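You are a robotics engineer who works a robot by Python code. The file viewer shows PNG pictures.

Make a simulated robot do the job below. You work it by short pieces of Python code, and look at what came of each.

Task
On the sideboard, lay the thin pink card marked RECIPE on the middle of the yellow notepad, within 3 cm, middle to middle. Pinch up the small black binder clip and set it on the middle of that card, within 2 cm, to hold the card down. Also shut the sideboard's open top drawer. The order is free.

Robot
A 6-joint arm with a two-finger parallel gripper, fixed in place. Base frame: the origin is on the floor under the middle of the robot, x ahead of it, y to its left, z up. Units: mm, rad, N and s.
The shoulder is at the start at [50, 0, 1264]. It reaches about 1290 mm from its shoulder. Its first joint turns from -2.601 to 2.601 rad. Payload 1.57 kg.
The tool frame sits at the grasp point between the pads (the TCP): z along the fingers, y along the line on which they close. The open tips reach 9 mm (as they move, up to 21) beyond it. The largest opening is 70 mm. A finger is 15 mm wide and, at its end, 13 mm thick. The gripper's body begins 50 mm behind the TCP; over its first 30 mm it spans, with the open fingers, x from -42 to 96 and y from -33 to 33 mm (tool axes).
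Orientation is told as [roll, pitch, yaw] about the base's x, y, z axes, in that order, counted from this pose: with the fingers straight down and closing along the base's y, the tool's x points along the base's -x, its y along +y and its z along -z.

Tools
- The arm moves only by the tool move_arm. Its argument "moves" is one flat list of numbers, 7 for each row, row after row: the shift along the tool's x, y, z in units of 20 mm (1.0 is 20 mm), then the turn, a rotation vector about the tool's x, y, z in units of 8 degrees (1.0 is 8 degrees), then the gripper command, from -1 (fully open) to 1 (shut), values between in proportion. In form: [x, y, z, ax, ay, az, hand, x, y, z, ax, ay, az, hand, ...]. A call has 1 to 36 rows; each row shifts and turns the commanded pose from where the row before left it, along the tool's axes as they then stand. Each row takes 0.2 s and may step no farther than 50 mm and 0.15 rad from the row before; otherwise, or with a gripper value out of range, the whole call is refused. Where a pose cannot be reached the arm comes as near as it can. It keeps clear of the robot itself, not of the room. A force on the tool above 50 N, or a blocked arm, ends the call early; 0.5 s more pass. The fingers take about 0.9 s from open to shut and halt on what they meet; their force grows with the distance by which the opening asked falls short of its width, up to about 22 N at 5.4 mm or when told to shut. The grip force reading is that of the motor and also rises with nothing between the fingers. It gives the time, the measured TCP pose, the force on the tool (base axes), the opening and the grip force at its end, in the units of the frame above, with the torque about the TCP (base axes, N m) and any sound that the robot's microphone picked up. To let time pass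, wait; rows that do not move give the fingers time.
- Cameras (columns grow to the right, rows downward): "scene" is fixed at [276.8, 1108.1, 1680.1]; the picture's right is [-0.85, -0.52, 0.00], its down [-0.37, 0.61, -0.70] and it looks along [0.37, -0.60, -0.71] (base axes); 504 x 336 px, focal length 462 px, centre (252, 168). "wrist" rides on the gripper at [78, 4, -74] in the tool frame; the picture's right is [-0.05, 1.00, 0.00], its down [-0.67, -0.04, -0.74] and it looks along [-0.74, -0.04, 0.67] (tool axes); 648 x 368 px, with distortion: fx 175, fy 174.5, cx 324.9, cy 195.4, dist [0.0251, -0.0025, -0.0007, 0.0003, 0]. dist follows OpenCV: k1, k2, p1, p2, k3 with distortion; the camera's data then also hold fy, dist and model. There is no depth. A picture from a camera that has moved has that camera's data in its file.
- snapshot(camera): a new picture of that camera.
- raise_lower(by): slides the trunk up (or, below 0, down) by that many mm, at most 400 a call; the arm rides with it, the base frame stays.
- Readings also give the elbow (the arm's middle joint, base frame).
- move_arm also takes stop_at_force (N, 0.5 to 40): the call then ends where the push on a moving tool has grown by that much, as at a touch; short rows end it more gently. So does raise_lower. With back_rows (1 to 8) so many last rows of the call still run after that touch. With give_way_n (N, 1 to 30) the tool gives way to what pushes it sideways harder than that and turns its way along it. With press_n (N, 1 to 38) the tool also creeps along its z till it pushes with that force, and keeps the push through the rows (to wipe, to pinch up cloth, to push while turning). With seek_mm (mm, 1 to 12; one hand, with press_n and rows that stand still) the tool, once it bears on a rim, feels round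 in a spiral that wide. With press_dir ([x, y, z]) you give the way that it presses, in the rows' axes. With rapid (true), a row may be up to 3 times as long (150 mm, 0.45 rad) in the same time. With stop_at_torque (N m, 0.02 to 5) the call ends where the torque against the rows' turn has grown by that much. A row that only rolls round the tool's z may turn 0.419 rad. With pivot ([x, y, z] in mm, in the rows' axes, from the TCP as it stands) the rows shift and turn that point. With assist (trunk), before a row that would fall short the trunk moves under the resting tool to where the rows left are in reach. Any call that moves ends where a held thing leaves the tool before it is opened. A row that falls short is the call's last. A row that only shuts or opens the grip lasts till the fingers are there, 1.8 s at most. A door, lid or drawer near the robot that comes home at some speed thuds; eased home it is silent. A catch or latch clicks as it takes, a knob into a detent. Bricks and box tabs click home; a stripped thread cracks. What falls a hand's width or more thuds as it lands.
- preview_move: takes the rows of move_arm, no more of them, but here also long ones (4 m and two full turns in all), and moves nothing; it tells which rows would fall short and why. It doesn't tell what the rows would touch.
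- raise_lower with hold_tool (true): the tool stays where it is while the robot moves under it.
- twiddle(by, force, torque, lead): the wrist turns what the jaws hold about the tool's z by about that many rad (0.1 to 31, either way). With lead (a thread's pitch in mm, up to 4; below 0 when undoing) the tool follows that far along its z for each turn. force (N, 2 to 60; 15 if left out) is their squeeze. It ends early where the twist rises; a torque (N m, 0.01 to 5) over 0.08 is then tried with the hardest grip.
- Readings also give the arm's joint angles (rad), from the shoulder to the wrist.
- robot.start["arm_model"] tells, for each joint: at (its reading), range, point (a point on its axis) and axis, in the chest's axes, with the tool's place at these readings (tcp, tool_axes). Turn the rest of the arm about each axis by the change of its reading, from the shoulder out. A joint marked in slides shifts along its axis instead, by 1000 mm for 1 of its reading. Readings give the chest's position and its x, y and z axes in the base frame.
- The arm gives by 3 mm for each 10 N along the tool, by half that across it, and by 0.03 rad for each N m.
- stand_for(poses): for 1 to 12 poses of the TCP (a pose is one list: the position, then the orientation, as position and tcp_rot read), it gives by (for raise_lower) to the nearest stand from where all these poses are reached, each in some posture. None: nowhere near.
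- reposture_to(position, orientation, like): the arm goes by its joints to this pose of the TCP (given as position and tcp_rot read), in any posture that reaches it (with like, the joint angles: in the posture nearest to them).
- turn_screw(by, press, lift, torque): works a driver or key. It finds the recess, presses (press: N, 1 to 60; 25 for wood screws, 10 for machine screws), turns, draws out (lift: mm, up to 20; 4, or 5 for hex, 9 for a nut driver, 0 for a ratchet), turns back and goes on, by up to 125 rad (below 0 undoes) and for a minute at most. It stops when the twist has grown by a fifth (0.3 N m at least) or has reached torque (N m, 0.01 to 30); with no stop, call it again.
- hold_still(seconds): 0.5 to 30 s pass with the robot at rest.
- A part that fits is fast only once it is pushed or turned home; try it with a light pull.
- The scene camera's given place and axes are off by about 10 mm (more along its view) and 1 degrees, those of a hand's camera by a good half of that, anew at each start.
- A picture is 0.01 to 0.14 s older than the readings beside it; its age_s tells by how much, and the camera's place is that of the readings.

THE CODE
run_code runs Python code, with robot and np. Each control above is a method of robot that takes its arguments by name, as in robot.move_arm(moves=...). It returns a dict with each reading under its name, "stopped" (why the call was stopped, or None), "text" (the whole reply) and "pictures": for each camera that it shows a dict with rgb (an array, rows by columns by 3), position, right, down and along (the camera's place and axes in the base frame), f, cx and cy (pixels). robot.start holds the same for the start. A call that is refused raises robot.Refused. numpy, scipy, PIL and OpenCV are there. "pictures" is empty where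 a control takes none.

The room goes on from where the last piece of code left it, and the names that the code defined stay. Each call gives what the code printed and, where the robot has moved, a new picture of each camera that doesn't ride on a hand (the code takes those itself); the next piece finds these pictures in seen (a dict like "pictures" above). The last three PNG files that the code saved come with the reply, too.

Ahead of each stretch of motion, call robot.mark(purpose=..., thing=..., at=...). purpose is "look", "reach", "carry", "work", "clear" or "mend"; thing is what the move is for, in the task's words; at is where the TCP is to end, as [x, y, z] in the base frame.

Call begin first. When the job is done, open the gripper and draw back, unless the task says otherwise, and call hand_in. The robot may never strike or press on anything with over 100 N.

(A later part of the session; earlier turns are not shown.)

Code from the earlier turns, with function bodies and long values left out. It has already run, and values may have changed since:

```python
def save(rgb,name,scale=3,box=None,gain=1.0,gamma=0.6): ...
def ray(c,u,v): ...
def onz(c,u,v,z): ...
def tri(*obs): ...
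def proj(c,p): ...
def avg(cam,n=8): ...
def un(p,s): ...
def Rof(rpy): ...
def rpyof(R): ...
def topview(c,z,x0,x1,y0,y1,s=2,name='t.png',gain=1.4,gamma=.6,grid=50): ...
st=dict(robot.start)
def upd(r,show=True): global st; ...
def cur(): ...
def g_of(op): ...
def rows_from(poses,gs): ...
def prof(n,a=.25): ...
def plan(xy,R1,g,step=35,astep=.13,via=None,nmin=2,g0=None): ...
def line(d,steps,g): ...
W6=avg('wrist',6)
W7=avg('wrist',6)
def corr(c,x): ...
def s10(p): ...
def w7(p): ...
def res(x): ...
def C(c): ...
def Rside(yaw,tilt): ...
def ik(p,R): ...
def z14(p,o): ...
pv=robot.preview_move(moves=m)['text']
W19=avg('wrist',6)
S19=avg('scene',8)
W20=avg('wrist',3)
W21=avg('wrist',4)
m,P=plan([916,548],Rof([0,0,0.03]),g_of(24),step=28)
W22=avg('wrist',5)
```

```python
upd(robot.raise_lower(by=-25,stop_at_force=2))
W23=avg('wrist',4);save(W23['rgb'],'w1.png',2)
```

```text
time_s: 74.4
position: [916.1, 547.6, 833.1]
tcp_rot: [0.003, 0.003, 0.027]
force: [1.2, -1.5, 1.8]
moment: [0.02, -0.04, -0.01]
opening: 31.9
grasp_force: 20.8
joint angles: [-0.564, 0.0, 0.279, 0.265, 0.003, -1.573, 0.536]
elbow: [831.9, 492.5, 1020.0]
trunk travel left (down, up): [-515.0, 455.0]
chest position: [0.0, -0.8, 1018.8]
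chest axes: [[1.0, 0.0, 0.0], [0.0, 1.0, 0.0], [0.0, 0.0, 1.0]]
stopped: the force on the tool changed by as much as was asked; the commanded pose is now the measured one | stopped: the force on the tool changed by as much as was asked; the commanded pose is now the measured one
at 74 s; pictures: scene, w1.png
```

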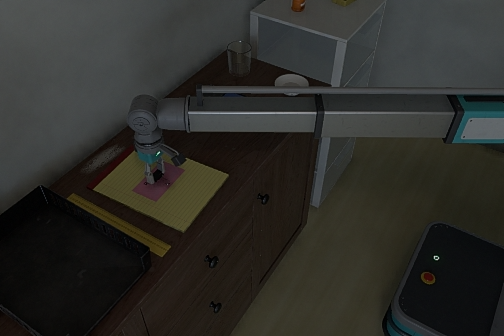

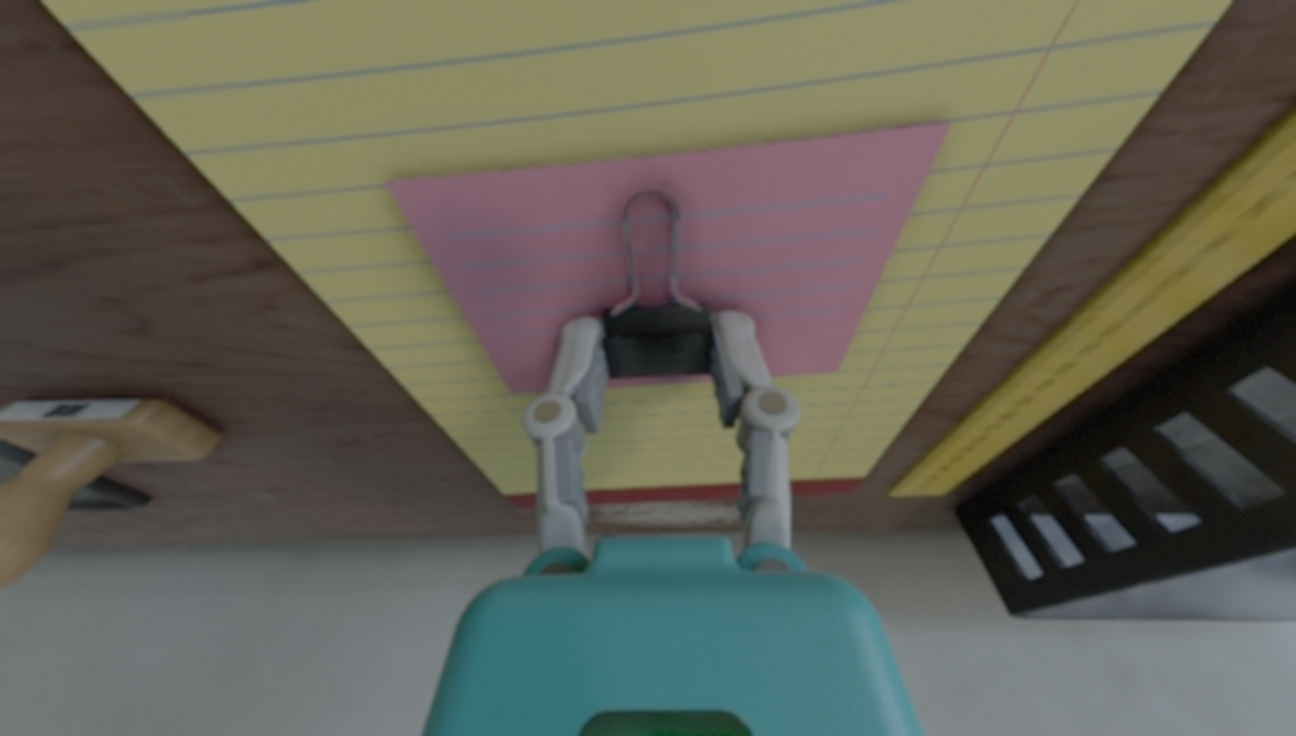

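```python
robot.mark(purpose='clear',thing="the small black binder clip",at=[916,548,993])
m=sum([[0,0,0,0,0,0,g_of(o)] for o in (38,54,70)],[])
upd(robot.move_arm(moves=m),False);print(st['opening'],st['force'])
upd(robot.raise_lower(by=160))
W24=avg('wrist',5);S24=avg('scene',8)
save(W24['rgb'],'w1.png',2);save(S24['rgb'],'s.png',3,gain=1.4);topview(C(S24),811,720,1090,400,700,3,'t.png')
```

```text
70.2 [-0.5, -0.5, -0.3]
time_s: 78.6
position: [916.4, 547.4, 994.9]
tcp_rot: [0.003, 0.003, 0.027]
force: [-0.6, -0.3, -0.2]
moment: [0.03, -0.01, -0.01]
opening: 70.2
grasp_force: 0.1
joint angles: [-0.562, 0.0, 0.279, 0.265, 0.003, -1.571, 0.536]
elbow: [830.7, 493.3, 1179.5]
trunk travel left (down, up): [-675.0, 295.0]
chest position: [0.6, 1.2, 1180.0]
chest axes: [[1.0, 0.0, -0.0002], [0.0, 1.0, -0.0001], [0.0002, 0.0001, 1.0]] | stopped: None
at 79 s; pictures: scene, w1.png, s.png, t.png
```

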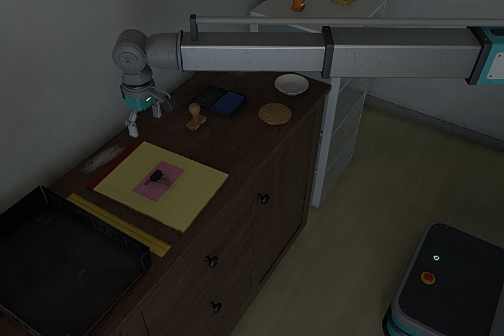

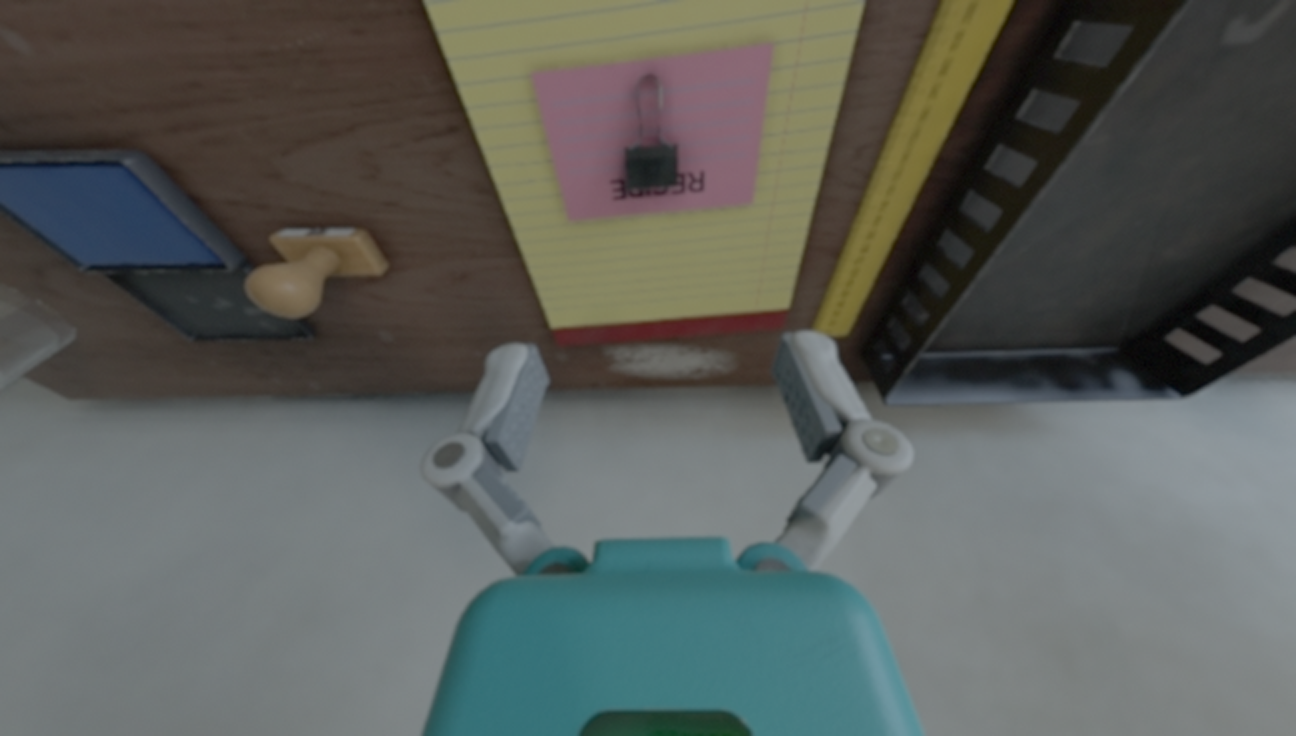

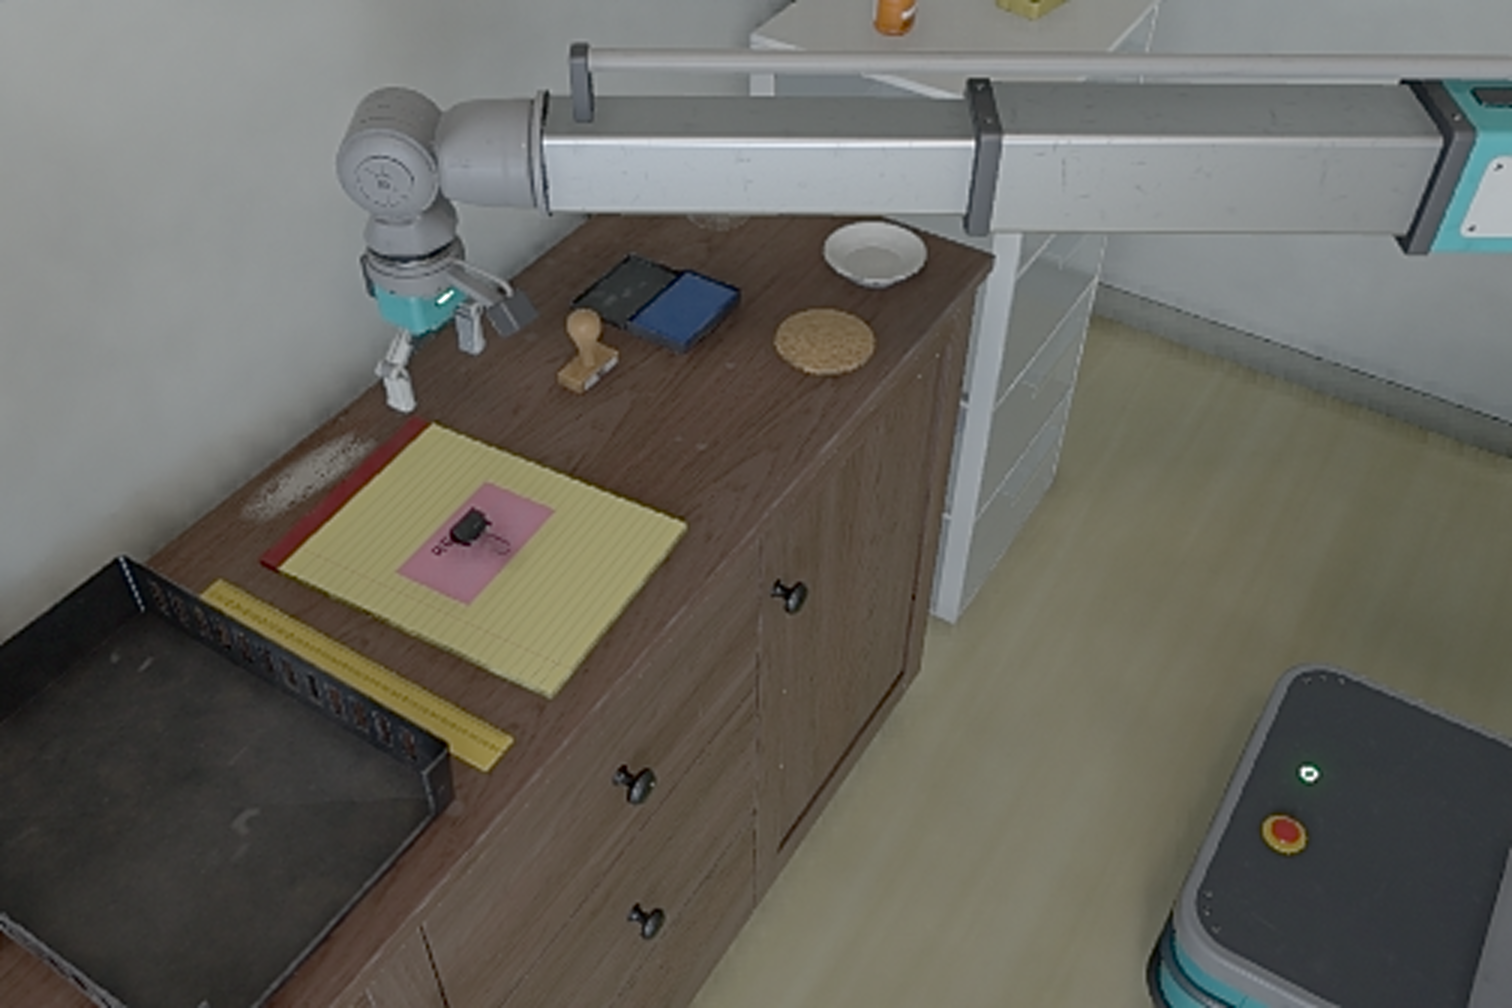

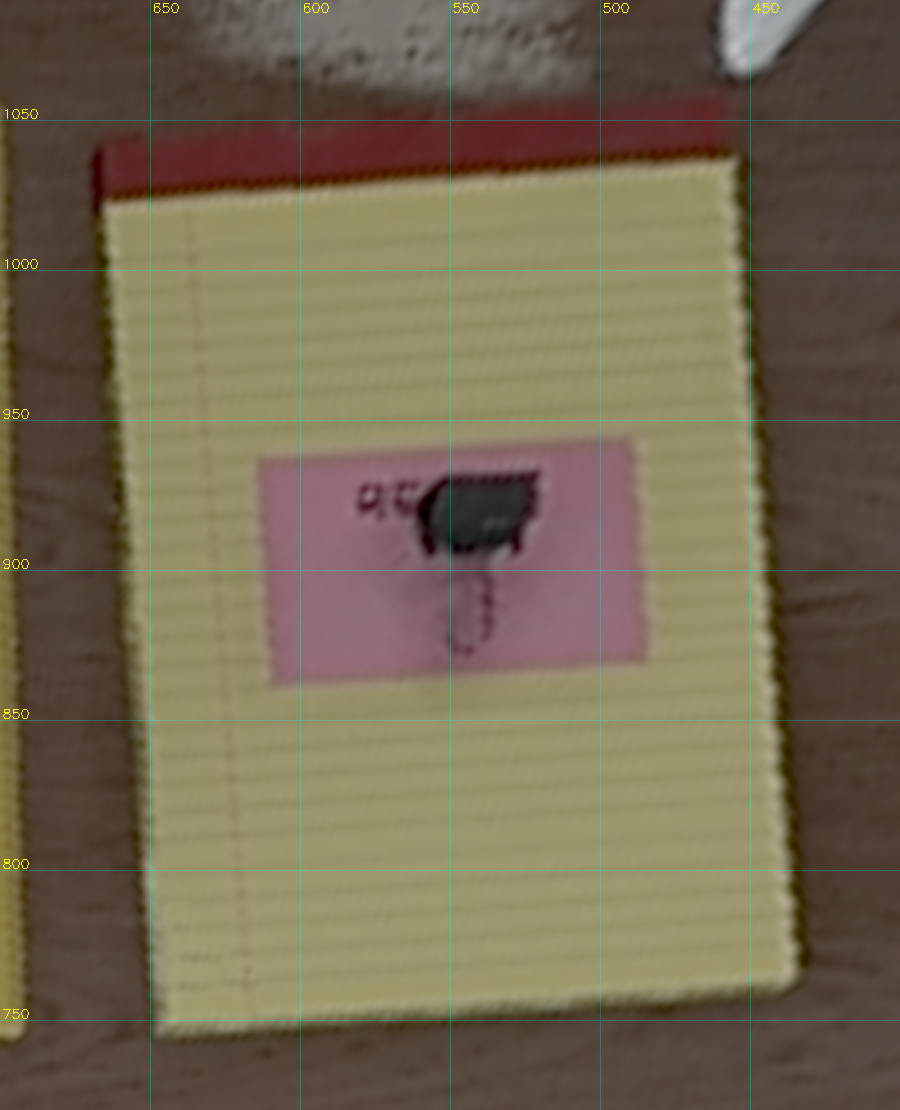

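Request:
hand_in()

```text
Handed in.
```

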